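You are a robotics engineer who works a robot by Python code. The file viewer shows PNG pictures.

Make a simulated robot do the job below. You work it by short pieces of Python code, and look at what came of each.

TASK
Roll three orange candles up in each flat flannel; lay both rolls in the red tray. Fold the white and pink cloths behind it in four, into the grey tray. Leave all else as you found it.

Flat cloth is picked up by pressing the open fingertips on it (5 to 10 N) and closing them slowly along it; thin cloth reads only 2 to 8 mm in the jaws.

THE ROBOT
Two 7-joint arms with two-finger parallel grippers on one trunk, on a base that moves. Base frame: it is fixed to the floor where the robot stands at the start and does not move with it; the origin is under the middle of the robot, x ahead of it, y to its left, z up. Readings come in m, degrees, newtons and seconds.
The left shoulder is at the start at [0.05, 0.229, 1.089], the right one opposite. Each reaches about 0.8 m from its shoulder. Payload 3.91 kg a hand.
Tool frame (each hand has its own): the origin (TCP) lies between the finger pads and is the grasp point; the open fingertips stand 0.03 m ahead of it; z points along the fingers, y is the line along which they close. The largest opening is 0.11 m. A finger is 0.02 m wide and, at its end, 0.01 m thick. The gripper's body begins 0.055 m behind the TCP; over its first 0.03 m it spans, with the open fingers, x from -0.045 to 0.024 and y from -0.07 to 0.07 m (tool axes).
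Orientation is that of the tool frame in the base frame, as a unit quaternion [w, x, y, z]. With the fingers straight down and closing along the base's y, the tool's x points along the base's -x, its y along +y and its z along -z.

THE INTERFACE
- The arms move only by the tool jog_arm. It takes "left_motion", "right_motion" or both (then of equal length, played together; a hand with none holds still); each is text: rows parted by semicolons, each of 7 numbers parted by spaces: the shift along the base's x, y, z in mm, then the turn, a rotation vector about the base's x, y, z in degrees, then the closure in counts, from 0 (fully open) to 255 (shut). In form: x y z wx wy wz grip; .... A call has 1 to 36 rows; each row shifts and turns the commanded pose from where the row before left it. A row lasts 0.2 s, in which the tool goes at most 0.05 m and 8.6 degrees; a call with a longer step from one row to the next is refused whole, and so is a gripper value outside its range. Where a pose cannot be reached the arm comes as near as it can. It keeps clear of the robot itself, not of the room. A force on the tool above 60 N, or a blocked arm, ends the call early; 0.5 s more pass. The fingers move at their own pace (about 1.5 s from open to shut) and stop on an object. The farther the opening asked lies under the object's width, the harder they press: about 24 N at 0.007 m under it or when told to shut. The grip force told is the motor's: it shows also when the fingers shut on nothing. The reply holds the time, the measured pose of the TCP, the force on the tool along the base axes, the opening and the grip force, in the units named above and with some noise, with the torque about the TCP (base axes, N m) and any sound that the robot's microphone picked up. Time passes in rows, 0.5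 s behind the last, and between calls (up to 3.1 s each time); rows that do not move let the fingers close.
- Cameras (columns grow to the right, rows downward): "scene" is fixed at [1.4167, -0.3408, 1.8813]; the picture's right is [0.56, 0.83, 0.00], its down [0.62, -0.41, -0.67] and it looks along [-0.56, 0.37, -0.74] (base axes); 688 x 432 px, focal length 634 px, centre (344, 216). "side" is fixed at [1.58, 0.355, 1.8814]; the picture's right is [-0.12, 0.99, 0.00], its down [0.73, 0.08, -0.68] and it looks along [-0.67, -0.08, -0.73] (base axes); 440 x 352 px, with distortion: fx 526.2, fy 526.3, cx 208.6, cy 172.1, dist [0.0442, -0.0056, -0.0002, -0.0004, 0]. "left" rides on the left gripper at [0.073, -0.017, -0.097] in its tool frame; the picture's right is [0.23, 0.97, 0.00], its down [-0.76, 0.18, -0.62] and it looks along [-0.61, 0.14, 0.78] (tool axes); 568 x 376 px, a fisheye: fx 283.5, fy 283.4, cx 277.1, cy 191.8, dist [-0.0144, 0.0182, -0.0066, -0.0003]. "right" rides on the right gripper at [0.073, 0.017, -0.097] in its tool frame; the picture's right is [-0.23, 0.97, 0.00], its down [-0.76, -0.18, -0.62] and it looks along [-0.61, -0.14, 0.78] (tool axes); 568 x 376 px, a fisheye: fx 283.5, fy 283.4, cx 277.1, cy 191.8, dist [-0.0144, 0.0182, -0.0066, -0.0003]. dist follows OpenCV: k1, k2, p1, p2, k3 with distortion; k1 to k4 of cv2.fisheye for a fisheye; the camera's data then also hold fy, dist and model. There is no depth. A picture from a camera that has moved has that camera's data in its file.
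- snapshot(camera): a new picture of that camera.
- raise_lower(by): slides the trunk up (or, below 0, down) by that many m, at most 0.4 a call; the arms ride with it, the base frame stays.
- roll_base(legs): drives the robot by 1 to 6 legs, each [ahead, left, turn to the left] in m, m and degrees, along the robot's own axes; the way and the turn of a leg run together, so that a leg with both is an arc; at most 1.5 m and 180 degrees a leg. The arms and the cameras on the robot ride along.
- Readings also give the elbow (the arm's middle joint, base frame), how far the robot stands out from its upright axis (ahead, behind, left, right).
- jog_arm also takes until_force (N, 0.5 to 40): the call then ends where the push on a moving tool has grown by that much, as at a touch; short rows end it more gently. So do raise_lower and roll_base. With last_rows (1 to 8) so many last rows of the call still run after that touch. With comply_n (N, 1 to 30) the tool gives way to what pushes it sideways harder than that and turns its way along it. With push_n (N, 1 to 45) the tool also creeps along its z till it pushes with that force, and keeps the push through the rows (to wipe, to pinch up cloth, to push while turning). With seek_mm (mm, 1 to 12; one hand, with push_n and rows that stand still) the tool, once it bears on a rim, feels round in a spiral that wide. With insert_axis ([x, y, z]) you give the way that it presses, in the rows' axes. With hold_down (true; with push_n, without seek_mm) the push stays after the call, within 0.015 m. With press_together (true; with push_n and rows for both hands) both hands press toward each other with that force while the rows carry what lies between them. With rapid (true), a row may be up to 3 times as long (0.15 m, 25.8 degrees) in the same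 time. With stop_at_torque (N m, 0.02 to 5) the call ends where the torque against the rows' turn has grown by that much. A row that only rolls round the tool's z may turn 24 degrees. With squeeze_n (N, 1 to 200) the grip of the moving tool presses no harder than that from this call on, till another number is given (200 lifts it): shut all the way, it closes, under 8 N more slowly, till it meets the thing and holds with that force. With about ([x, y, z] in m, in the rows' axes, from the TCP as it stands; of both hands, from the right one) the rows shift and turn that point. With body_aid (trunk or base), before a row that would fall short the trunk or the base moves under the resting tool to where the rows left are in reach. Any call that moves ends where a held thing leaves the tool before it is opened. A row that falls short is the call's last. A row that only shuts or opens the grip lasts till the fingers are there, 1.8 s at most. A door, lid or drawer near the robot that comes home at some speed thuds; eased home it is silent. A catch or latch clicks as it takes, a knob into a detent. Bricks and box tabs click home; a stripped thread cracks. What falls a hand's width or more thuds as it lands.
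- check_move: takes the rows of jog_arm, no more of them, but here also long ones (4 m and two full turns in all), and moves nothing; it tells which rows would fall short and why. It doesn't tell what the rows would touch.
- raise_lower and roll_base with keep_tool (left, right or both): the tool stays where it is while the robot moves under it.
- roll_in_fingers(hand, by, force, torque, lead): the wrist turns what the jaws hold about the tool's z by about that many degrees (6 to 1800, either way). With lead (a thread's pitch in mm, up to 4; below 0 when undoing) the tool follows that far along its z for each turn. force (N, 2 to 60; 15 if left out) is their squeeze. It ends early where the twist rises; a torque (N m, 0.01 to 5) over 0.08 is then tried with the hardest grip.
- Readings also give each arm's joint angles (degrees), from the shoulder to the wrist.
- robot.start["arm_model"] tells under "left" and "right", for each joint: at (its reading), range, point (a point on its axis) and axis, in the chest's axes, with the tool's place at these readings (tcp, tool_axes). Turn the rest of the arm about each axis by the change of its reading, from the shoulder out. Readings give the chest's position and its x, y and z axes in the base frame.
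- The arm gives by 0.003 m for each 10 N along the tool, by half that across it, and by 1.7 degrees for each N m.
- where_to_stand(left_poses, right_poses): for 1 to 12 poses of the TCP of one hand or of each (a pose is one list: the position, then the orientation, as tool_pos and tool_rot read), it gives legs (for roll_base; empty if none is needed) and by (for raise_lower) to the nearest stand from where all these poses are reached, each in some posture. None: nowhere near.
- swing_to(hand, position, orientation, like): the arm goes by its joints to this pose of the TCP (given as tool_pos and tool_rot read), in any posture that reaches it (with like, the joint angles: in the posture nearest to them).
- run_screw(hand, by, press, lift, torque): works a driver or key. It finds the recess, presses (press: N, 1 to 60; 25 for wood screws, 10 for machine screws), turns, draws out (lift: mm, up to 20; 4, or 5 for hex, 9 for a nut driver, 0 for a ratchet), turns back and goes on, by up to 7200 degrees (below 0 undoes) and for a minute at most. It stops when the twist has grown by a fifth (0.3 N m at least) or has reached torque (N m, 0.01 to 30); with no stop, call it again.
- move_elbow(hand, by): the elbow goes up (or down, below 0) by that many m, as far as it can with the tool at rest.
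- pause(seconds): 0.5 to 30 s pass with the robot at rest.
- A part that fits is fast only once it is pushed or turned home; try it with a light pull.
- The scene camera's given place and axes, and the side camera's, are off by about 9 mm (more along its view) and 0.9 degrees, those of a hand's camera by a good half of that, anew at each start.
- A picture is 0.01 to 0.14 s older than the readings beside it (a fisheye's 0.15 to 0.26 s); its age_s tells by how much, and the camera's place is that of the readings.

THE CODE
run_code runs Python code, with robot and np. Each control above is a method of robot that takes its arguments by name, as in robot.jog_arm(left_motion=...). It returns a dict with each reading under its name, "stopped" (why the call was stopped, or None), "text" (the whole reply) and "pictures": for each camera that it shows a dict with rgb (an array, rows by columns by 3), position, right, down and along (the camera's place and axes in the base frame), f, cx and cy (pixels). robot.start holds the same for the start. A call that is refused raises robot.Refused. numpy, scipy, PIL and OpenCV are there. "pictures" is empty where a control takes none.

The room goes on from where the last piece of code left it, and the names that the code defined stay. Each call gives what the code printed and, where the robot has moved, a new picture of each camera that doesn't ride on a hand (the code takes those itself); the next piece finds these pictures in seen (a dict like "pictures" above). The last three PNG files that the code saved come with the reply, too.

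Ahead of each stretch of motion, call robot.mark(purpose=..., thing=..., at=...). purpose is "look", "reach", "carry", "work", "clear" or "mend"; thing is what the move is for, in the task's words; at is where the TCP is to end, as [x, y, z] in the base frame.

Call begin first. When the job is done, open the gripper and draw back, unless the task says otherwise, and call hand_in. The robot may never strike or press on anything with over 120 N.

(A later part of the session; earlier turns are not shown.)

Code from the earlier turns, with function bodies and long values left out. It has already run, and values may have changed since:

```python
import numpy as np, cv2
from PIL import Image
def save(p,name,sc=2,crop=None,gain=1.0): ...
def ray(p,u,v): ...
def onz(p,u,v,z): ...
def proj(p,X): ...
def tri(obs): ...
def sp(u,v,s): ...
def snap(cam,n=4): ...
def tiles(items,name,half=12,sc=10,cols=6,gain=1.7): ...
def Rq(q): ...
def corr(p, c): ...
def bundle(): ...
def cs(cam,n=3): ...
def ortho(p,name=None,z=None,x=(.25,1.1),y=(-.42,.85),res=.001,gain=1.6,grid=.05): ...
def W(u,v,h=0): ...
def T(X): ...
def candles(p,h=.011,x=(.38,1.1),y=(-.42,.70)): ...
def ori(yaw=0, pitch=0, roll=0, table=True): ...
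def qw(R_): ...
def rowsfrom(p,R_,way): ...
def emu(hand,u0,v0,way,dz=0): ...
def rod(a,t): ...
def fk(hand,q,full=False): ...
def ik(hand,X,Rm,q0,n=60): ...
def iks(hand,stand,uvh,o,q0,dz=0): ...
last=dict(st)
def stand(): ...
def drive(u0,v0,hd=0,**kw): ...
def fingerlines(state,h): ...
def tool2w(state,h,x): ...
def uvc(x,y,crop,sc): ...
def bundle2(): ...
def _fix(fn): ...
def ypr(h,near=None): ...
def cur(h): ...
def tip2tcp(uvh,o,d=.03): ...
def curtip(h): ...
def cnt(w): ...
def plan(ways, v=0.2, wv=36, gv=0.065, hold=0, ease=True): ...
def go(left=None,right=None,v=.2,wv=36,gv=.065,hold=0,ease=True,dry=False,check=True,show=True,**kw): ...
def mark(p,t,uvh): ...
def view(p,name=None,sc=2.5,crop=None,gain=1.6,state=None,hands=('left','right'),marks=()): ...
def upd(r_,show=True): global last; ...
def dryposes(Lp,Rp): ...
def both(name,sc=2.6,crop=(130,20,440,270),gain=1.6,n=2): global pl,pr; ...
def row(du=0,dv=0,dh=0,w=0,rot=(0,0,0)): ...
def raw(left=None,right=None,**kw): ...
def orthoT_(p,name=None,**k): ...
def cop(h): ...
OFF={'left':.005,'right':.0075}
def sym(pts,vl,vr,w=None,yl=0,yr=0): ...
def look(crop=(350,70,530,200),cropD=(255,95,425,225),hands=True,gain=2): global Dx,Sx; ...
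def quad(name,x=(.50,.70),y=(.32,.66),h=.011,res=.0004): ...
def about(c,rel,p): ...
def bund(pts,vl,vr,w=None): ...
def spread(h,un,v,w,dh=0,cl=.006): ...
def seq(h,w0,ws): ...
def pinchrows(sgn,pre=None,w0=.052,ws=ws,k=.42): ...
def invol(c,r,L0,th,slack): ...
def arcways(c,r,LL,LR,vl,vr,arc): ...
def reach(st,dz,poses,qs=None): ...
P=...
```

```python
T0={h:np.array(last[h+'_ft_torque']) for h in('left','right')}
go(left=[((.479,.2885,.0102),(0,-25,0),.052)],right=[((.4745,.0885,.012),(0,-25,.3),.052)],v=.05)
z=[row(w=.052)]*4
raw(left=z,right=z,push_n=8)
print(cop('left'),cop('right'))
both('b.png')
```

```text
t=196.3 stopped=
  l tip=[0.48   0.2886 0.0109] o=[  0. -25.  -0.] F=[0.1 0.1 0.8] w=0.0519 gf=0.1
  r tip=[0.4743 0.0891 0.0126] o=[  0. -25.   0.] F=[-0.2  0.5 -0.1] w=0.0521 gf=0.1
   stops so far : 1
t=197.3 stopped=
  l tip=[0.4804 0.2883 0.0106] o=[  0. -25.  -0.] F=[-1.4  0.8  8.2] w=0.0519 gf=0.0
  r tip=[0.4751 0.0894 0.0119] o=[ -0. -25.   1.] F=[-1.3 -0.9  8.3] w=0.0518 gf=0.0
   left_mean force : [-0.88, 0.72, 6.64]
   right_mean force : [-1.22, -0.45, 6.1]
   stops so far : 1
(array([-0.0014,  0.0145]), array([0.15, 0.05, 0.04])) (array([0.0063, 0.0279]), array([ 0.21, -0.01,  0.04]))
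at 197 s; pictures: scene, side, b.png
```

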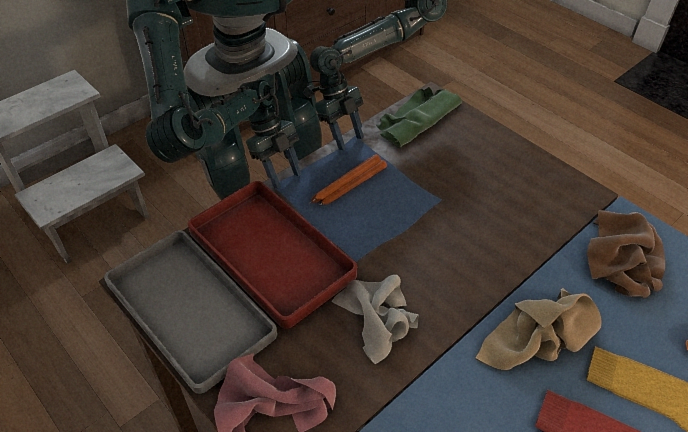

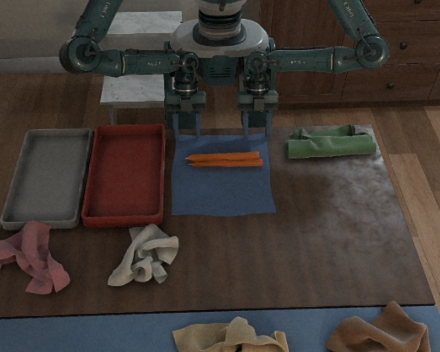

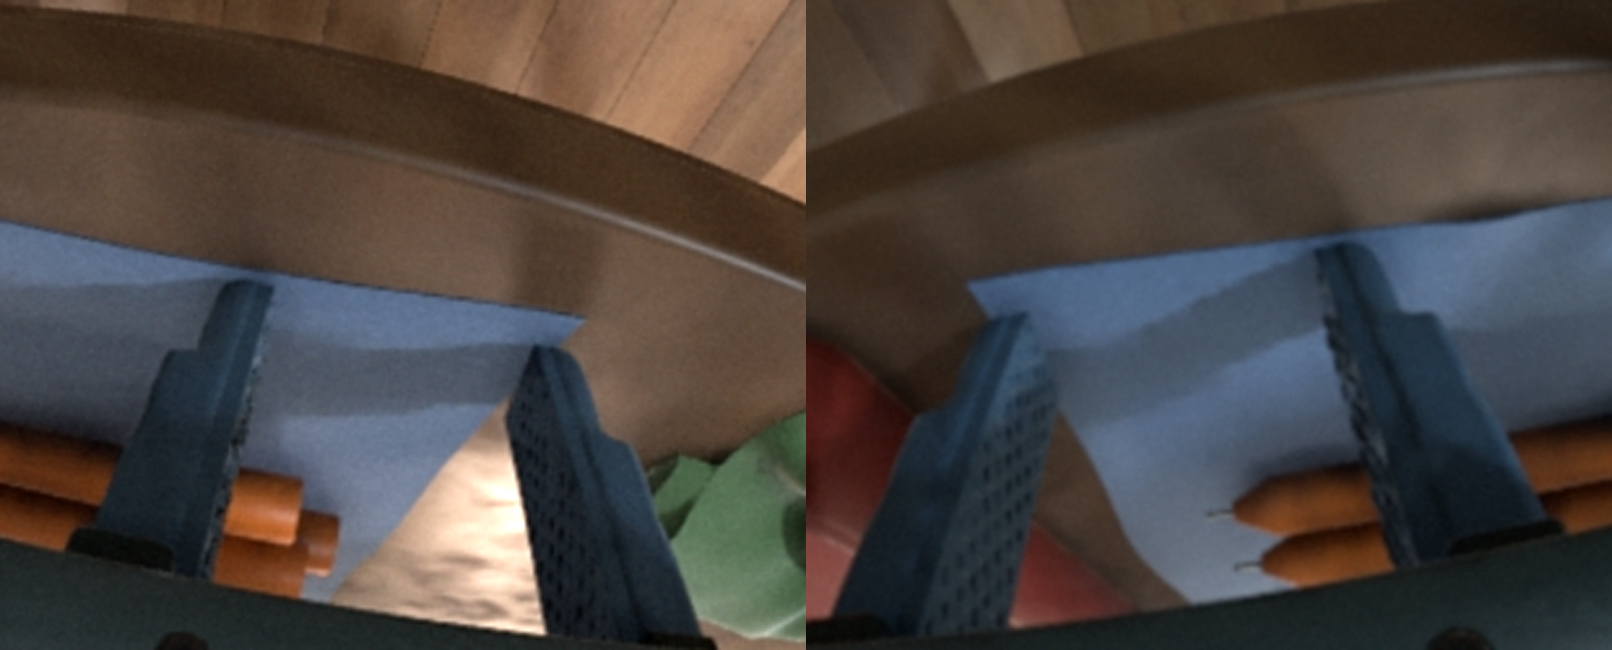

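```python
mark('work','blue flannel',(.478,.187,.01))
def pinchrows(sgn,pre=None,w0=.052,k=.45,axis=(0,1)):
    rows=list(pre or []); p=w0
    a=np.array(axis,float)*sgn*k
    while p-.006>=.0135:
        p-=.006; rows.append(row(du=a[0]*.006,dv=a[1]*.006,w=p))
    d=(p-.002)
    rows.append(row(du=a[0]*d*.8,dv=a[1]*d*.8,w=0)); rows.append(row(du=a[0]*d*.2,dv=a[1]*d*.2,w=0))
    return rows+[row(w=0)]
raw(left=pinchrows(-1,[row(w=.052,rot=(.15,0,0)),row(w=.052)]),right=pinchrows(1,[row(w=.052,rot=(1.0,0,0)),row(w=.052)]),push_n=8)
look(crop=(270,110,450,240),cropD=(145,105,315,235))
```

```text
t=200.1 stopped=
  l tip=[0.4809 0.2659 0.0103] o=[ -0. -25.  -0.] F=[-0.1  2.1 10.4] w=0.0106 gf=22.9
  r tip=[0.4766 0.1112 0.0117] o=[ -1. -26.   1.] F=[ 0.3 -1.7  8.7] w=0.0020 gf=21.9
   stops so far : 1
at 200 s; pictures: scene, side, a.png, b.png
```

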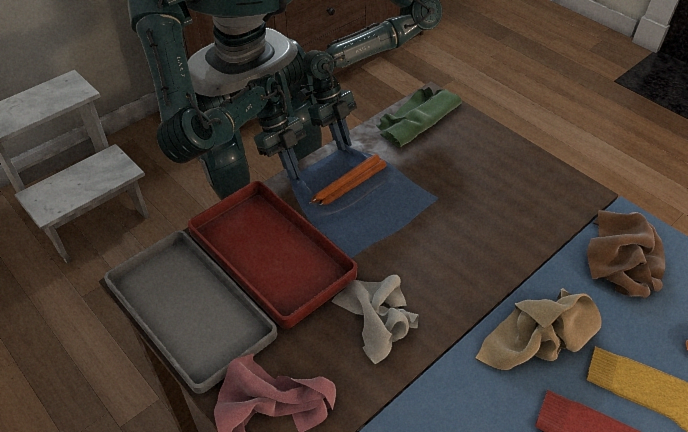

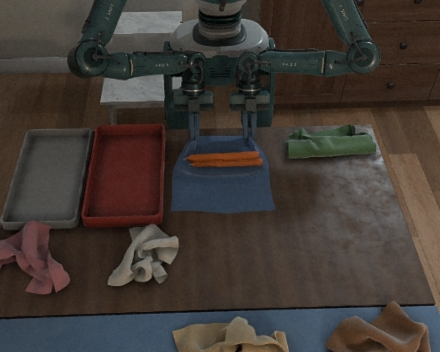

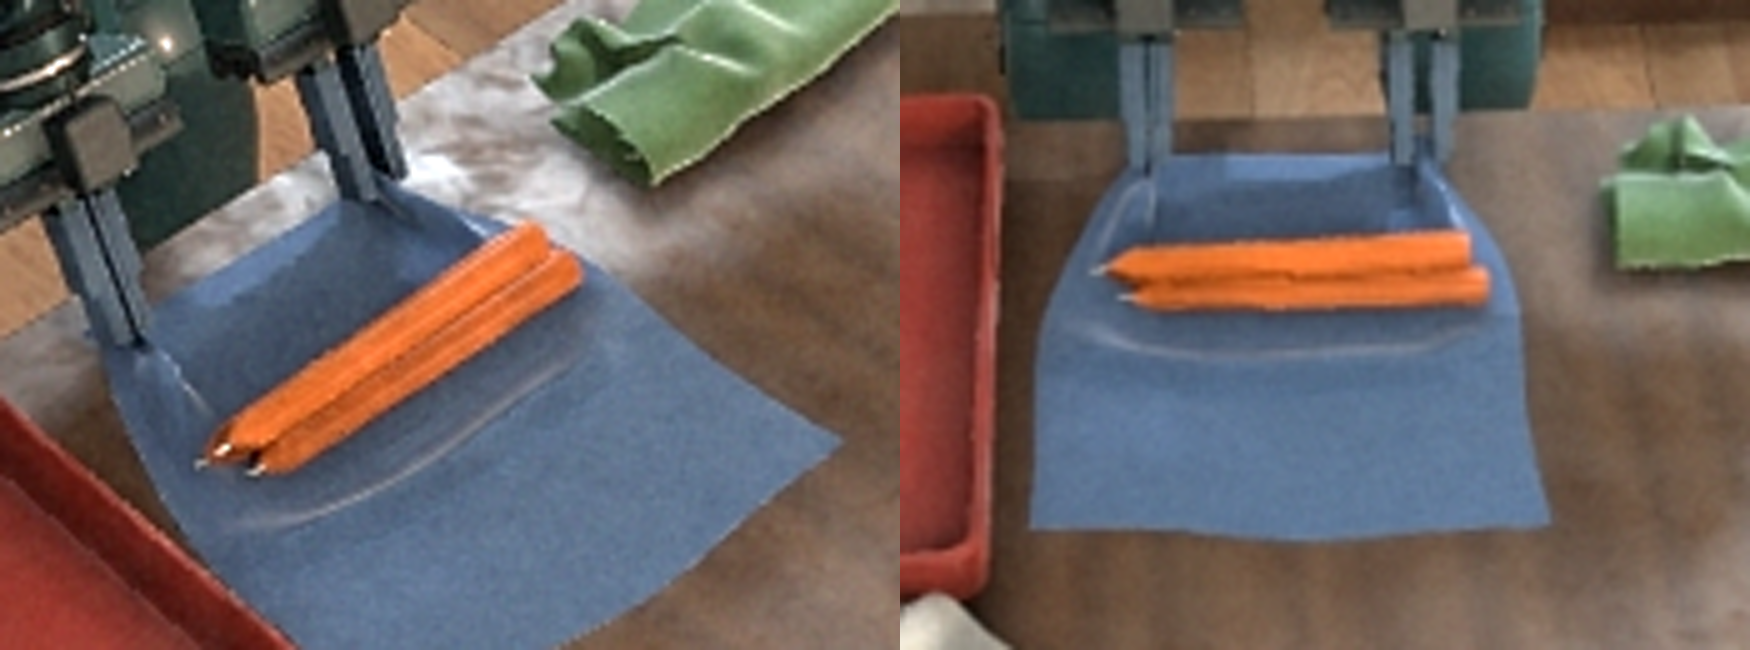

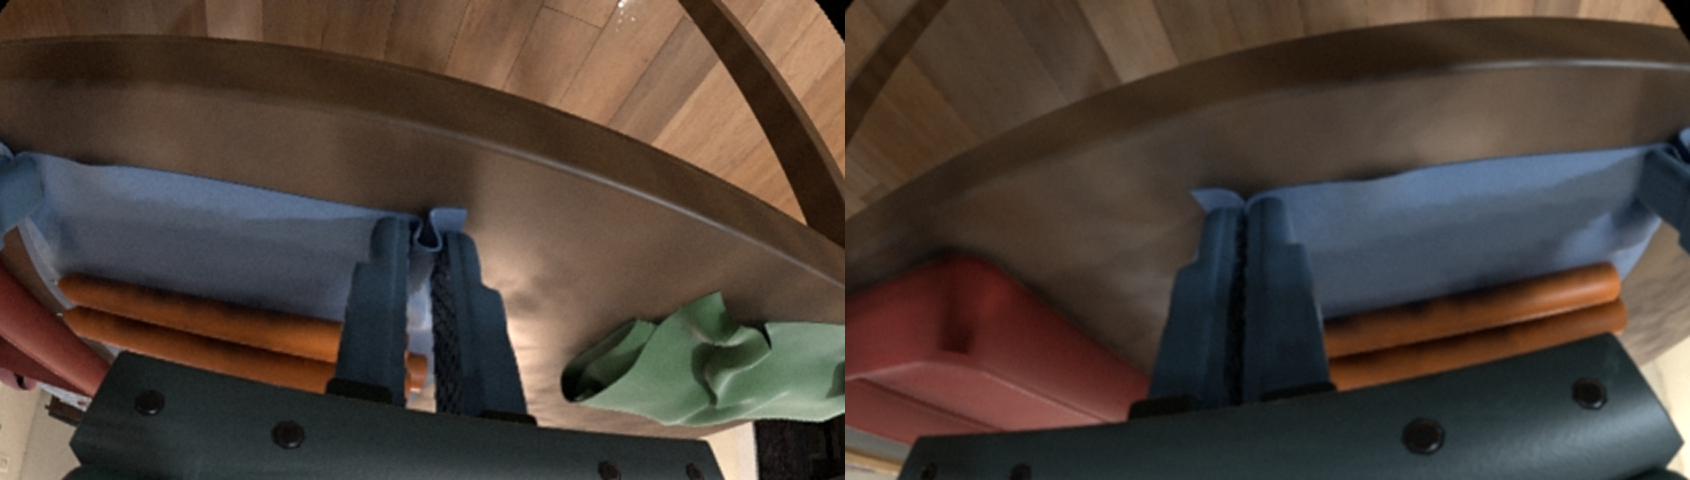

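```python
def involN(c,r,L0,th,slack):
    t=np.radians(th); l=L0-r*t-slack
    return c[0]-r*np.sin(t)-l*np.cos(t), c[1]-r*np.cos(t)+l*np.sin(t)
def arcN(c,r,LL,LR,vl,vr,arc):
    return {h:[((involN(c,r,L0,th,s)[0],v,involN(c,r,L0,th,s)[1]+OFF[h]),(0,p,0),0) for th,s,p in arc] for h,L0,v in(('left',LL,vl),('right',LR,vr))}
d=arcN((.568,.0115),.0115,.087,.091,.265,.112,[(20,.003,-16),(45,.005,2),(70,.006,20)])
print([np.round(x[0],3) for x in d['left']])
mark('work','blue flannel',(.535,.187,.07))
go(**d,v=.07,wv=30)
look(crop=(270,110,450,240),cropD=(145,105,315,235))
```

```text
[array([0.489, 0.265, 0.033]), array([0.508, 0.265, 0.06 ]), array([0.534, 0.265, 0.075])]
t=202.4 stopped=
  l tip=[0.5348 0.2649 0.0723] o=[ 0. 20. -0.] F=[-0.2  0.8 -0.4] w=0.0106 gf=22.2
  r tip=[0.5326 0.1125 0.0791] o=[ 0. 20.  0.] F=[-0.8  0.1  0. ] w=0.0020 gf=21.8
   stops so far : 1
at 202 s; pictures: scene, side, a.png, b.png
```

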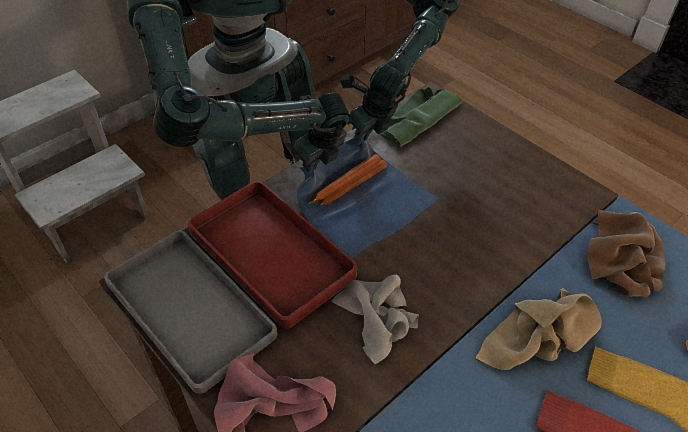

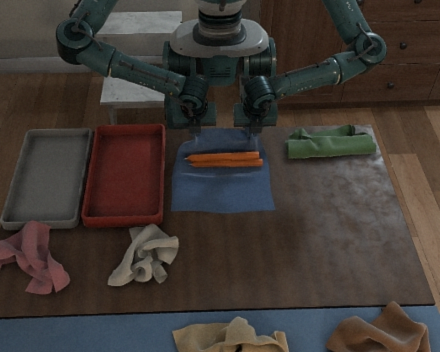

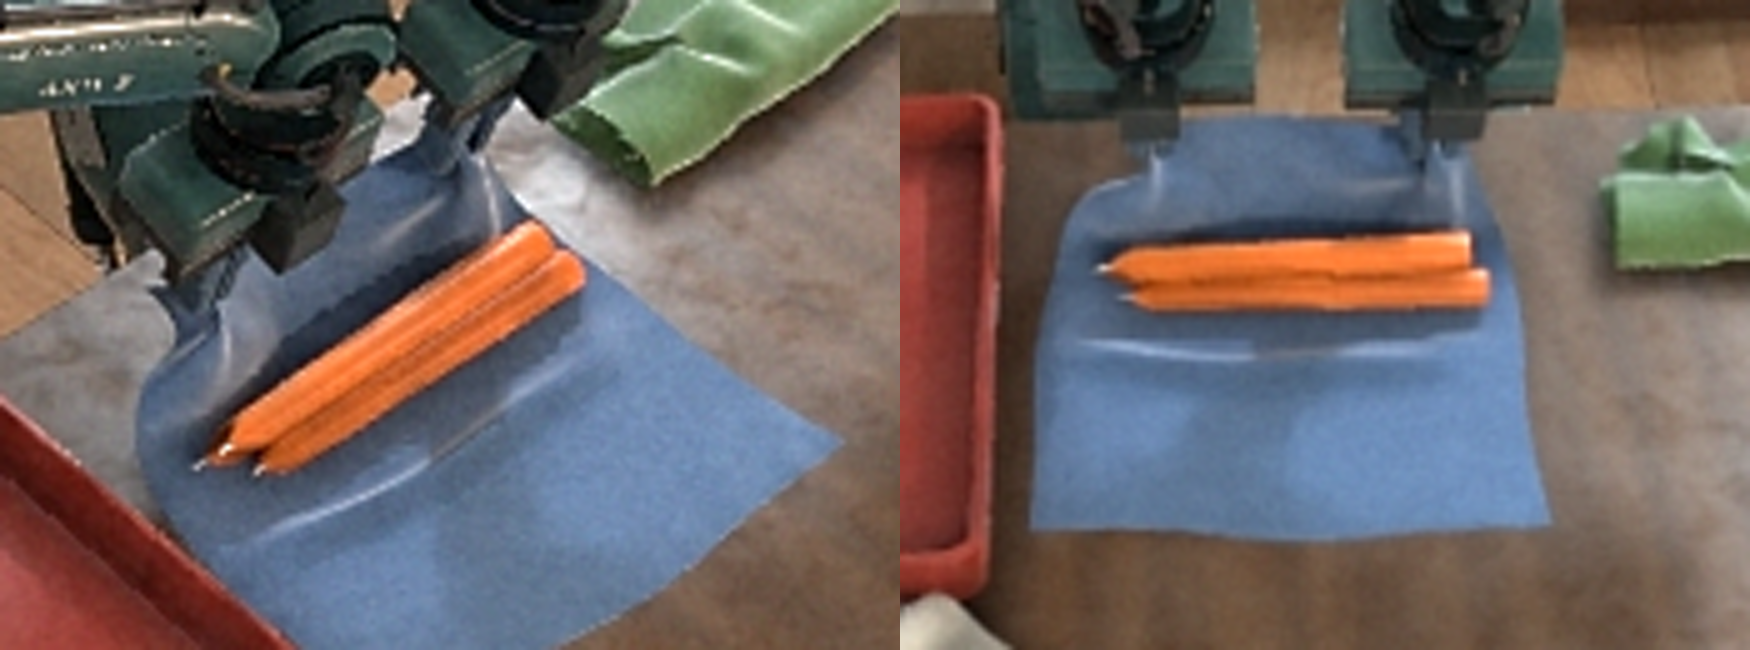

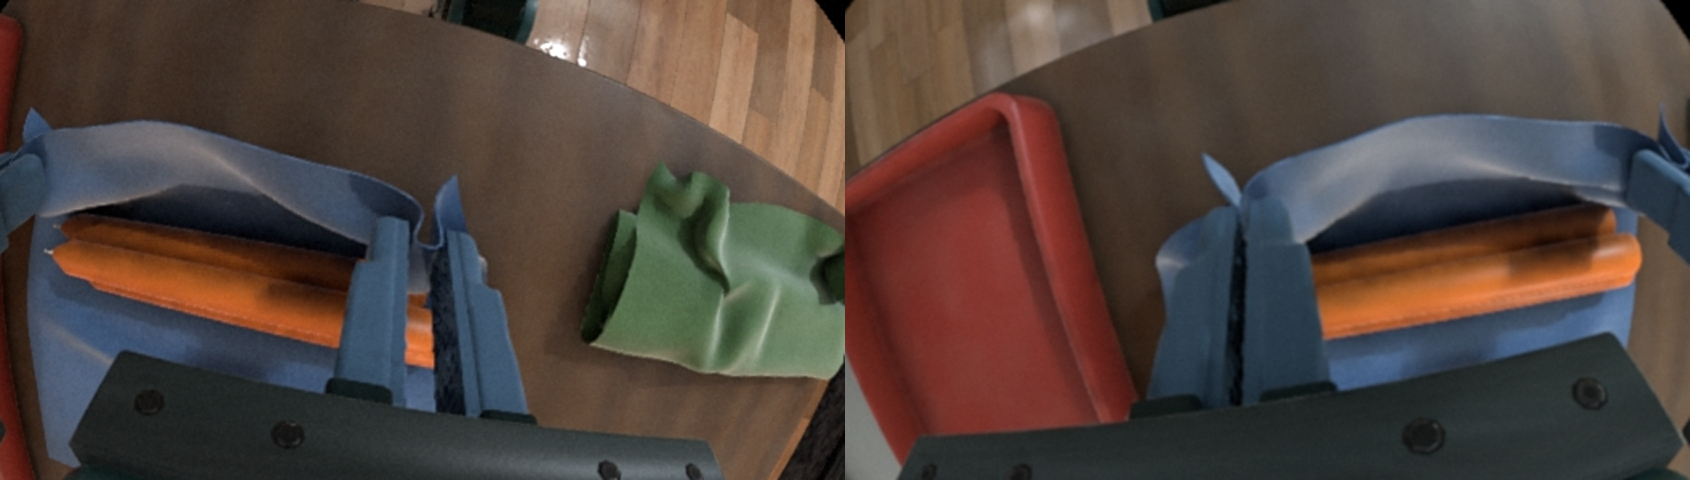

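```python
pts=[(.562,.073,32),(.585,.066,38),(.600,.054,38)]
mark('work','blue flannel',(.60,.187,.06))
go(left=[((u,.2665,h+OFF['left']),(0,p,0),0) for u,h,p in pts],right=[((u+.002,.1105,h+.001+OFF['right']),(0,p,0),0) for u,h,p in pts],v=.06,wv=28)
look(crop=(270,110,450,240),cropD=(145,105,315,235))
```

```text
t=205.2 stopped=
  l tip=[0.6009 0.268  0.0589] o=[-0. 38.  0.] F=[-0.3  0.3 -0.1] w=0.0106 gf=22.7
  r tip=[0.6021 0.111  0.0623] o=[-0. 38. -0.] F=[-0.7  0.5  0.3] w=0.0020 gf=21.7
   stops so far : 1
at 205 s; pictures: scene, side, a.png, b.png
```

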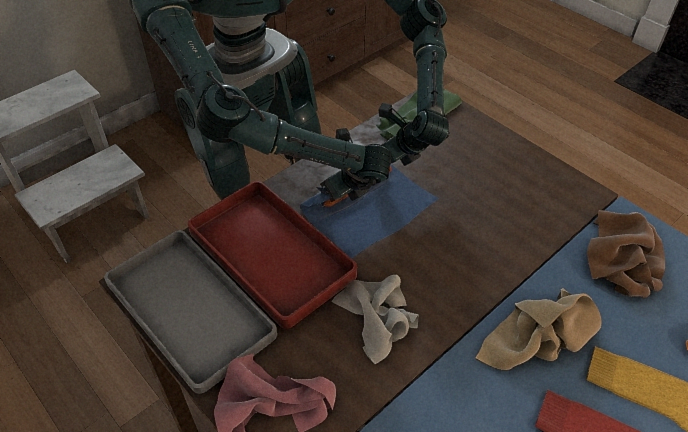

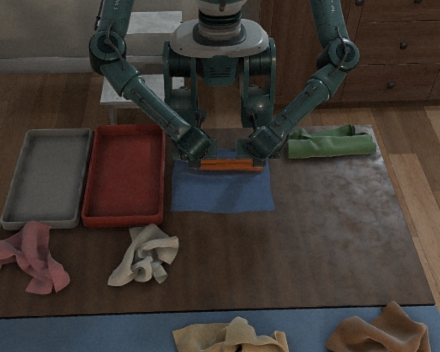

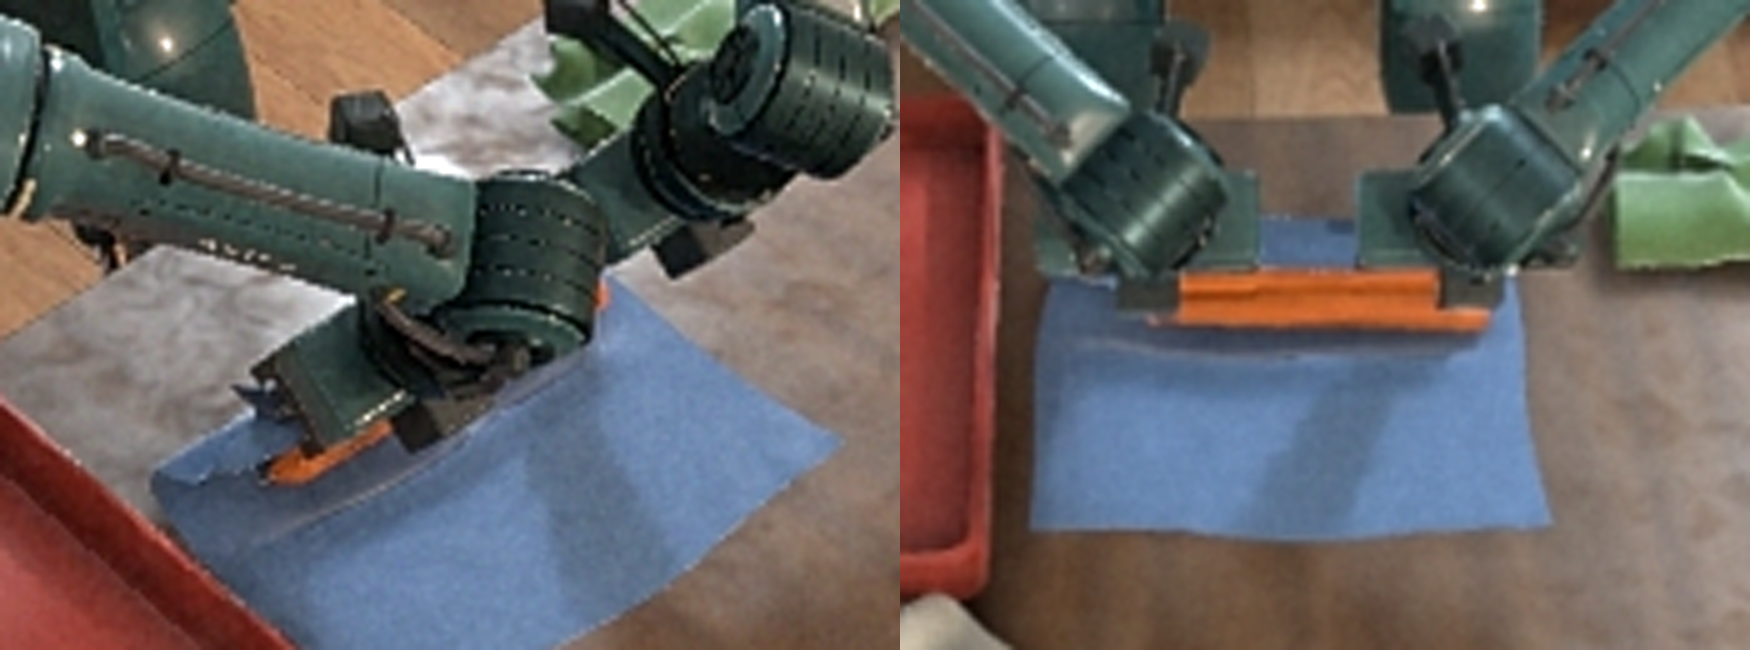

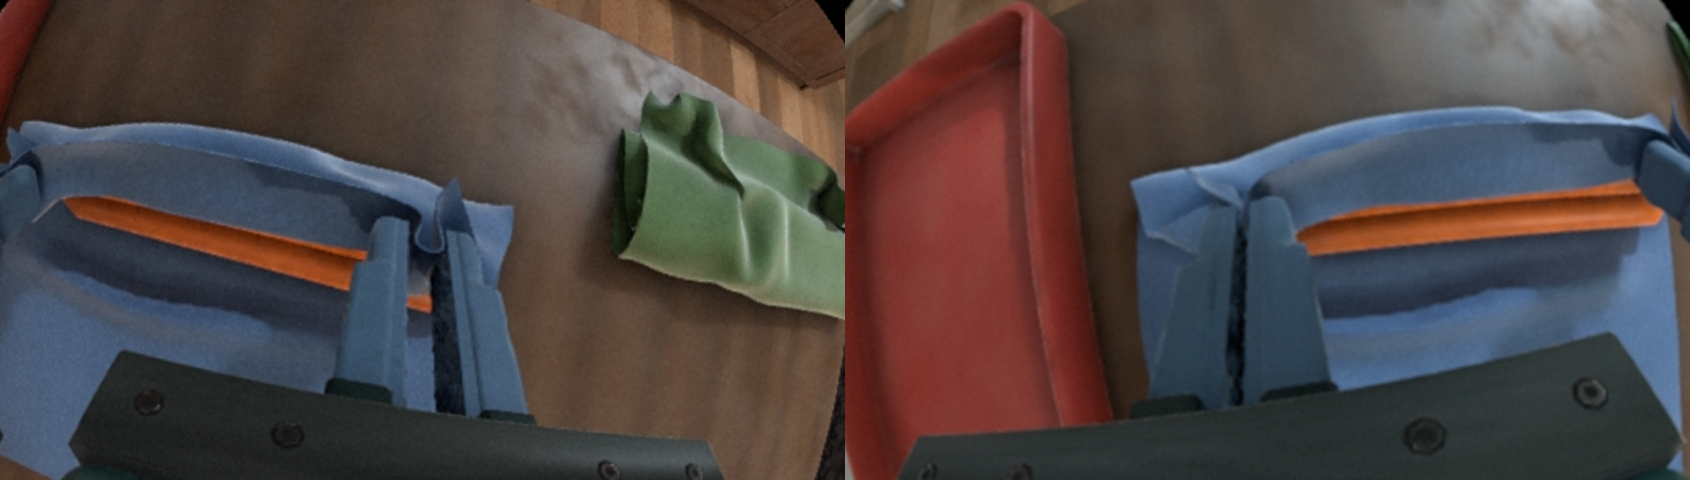

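```python
quad('c.png',x=(.50,.68),y=(.02,.36),h=.011,res=.00045)
both('b.png',sc=2.6,crop=(0,40,330,260)) 
pr=cs('right',3);pl=cs('left',3)
Image.fromarray(np.hstack([view(pl,sc=2.6,crop=(20,50,360,260),gain=1.8),view(pr,sc=2.6,crop=(190,50,560,260),gain=1.8)])).save('b.png')
```

```text
at 205 s; pictures: c.png, b.png
```

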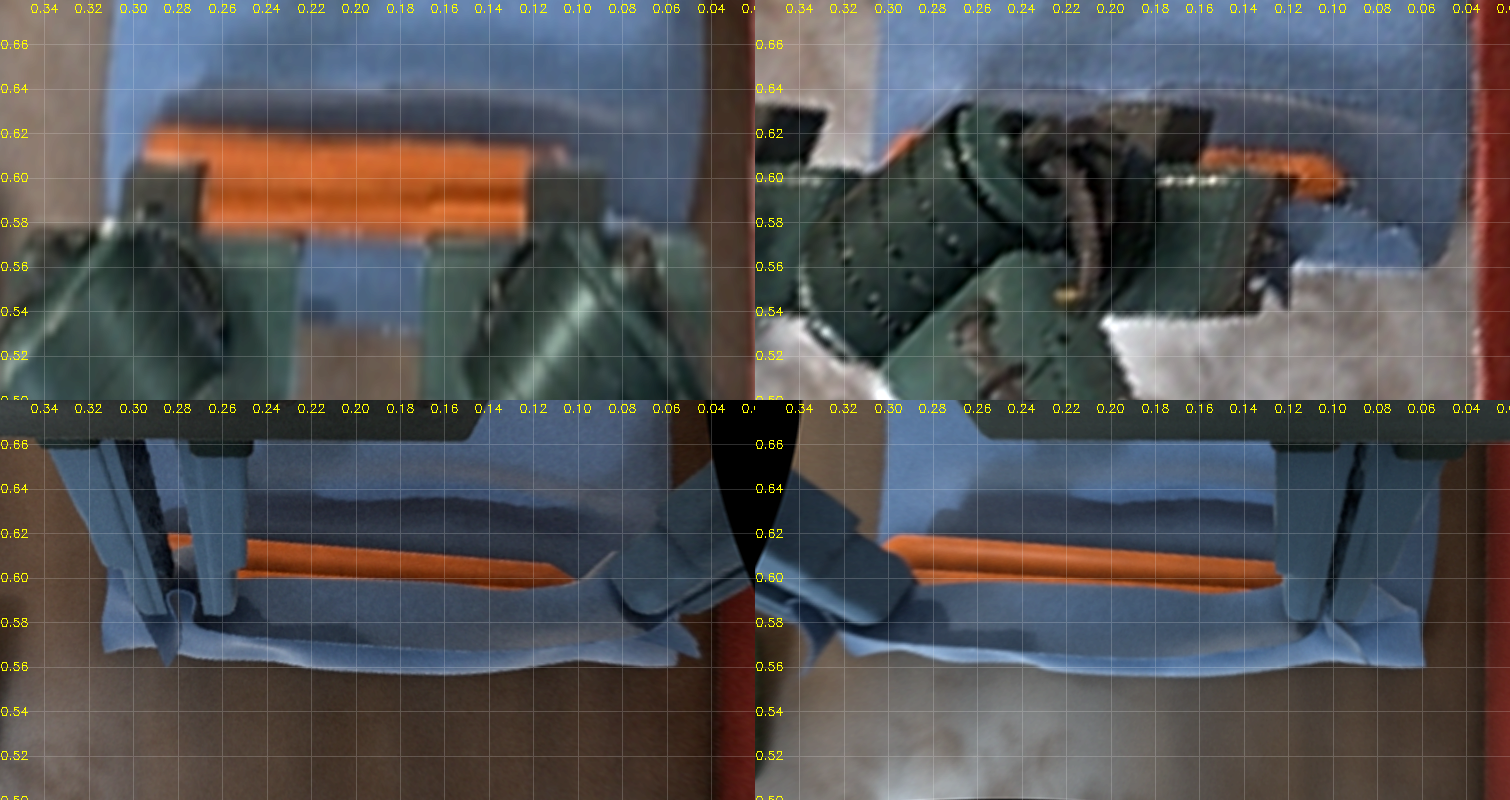

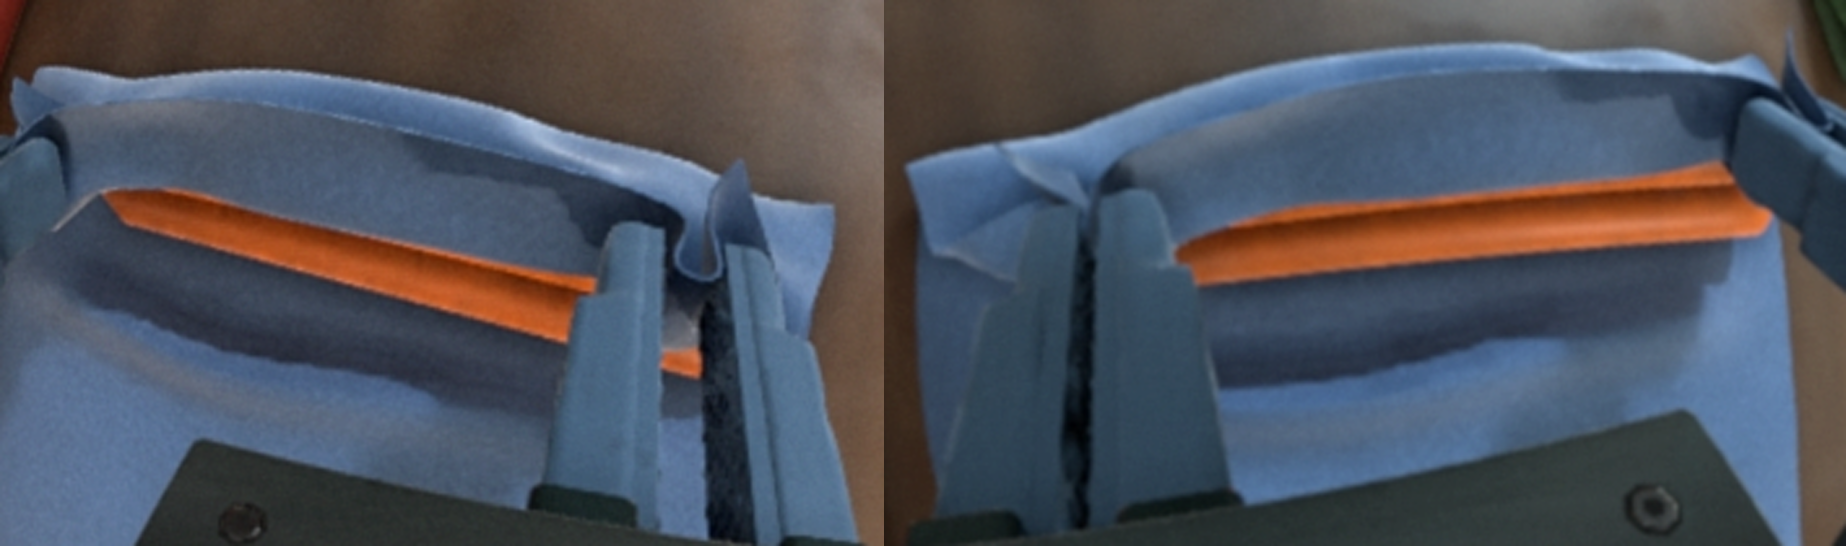

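```python
mark('work','blue flannel',(.625,.187,.035))
go(left=[((.615,.2675,.048+OFF['left']),(0,38,0),0),((.627,.2675,.032+OFF['left']),(0,38,0),0)],right=[((.615,.1105,.048+OFF['right']),(0,38,0),0),((.626,.1105,.032+OFF['right']),(0,38,0),0)],v=.05)
look(crop=(270,110,450,240),cropD=(145,105,315,235))
quad('c.png',x=(.52,.70),y=(.02,.36),h=.011,res=.00045)
```

```text
t=206.6 stopped=
  l tip=[0.6266 0.2672 0.0367] o=[-0. 38.  0.] F=[-0.4  0.4  0.8] w=0.0106 gf=22.4
  r tip=[0.6253 0.1103 0.0399] o=[-0. 38. -0.] F=[-0.9  0.3  0.6] w=0.0020 gf=22.1
   stops so far : 1
at 207 s; pictures: scene, side, a.png, b.png, c.png
```

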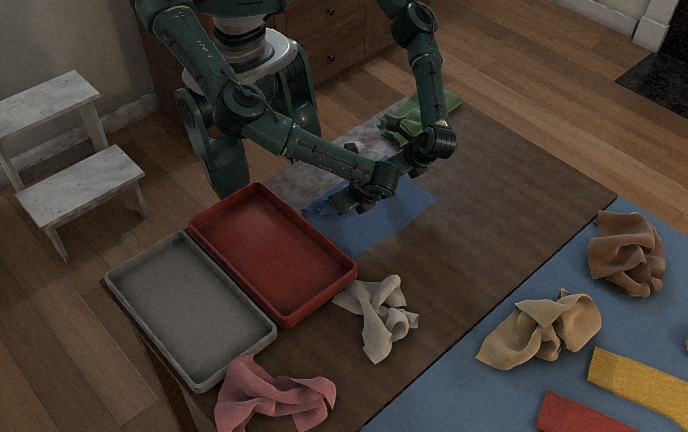

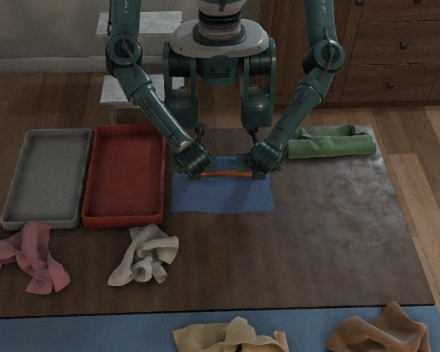

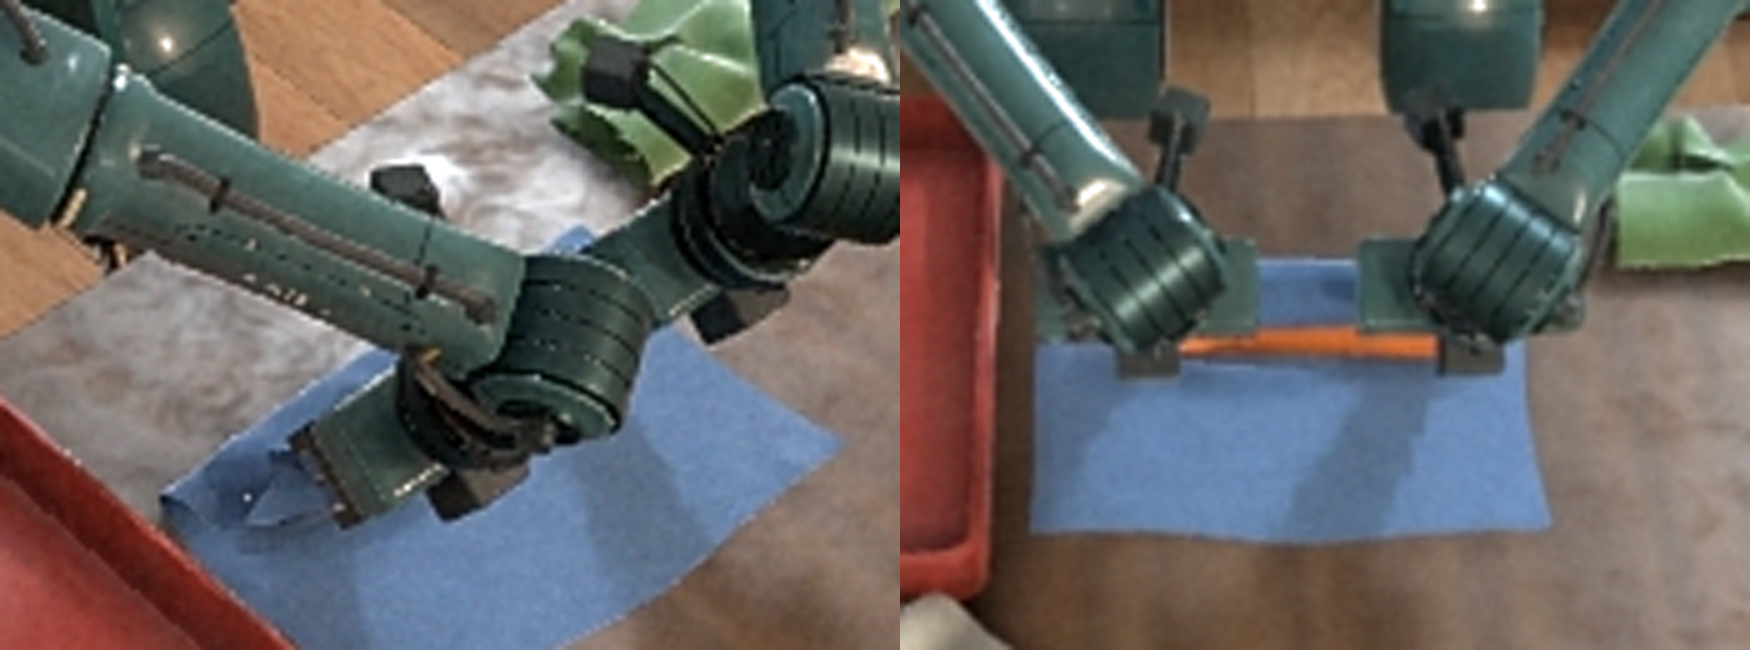

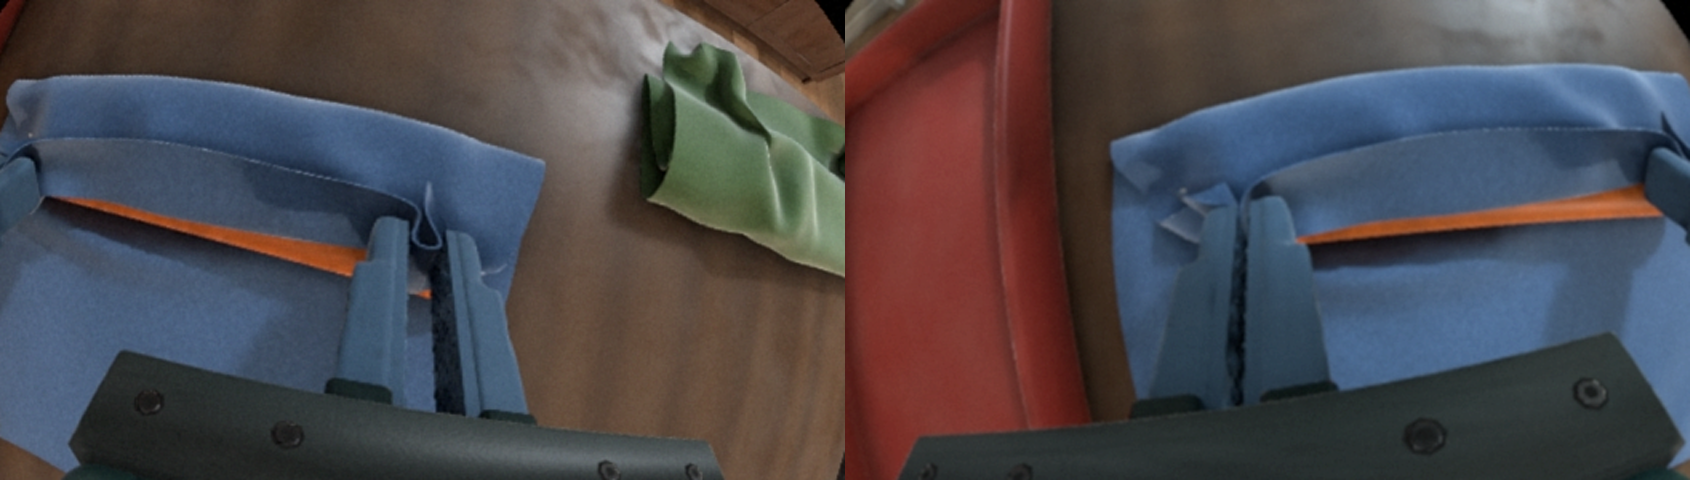

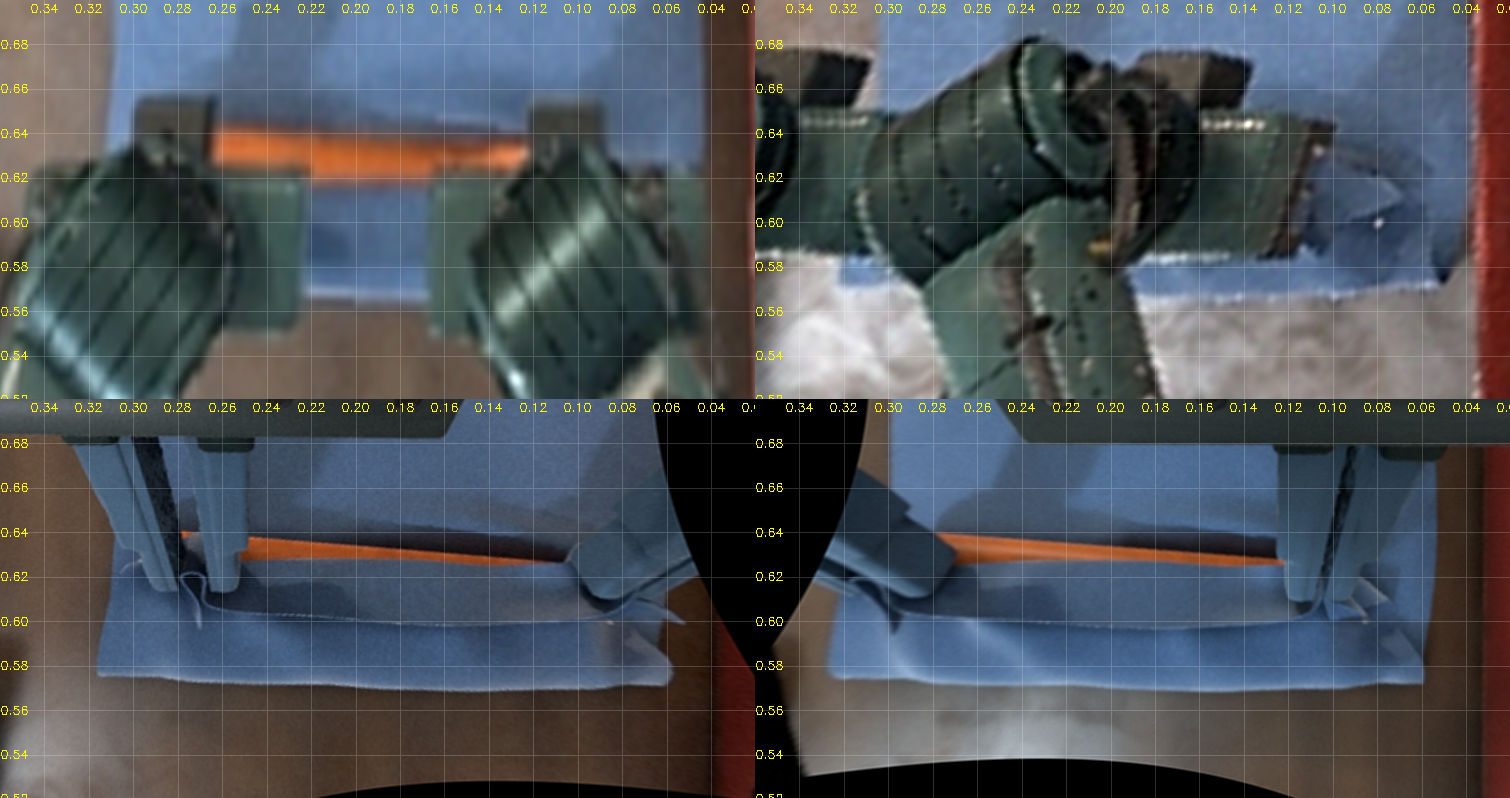

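```python
mark('clear','blue flannel',(.68,.187,.05))
oL,oR=OFF['left'],OFF['right']
go(left=[((.634,.2675,.027+oL),(0,38,0),0),((.635,.275,.026+oL),(0,38,0),.022),((.638,.288,.026+oL),(0,36,0),.05),((.66,.288,.032+oL),(0,28,0),.052),((.675,.286,.055+oL),(0,22,0),.052)],
   right=[((.632,.1105,.027+oR),(0,38,0),0),((.633,.102,.026+oR),(0,38,0),.022),((.636,.089,.027+oR),(0,36,0),.05),((.66,.087,.034+oR),(0,28,0),.052),((.675,.085,.055+oR),(0,22,0),.052)],v=.06,gv=.055,wv=25)
look(crop=(270,110,450,240),cropD=(145,105,315,235))
quad('c.png',x=(.55,.79),y=(.02,.36),h=.002,res=.00045)
```

```text
t=209.5 stopped=
  l tip=[0.6747 0.2856 0.0605] o=[ 0. 22. -0.] F=[ 0.   0.3 -0.4] w=0.0512 gf=0.1
  r tip=[0.6753 0.0854 0.0624] o=[ 0. 22.  0.] F=[-0.9  0.4  0. ] w=0.0531 gf=0.0
   stops so far : 1
at 209 s; pictures: scene, side, a.png, b.png, c.png
```

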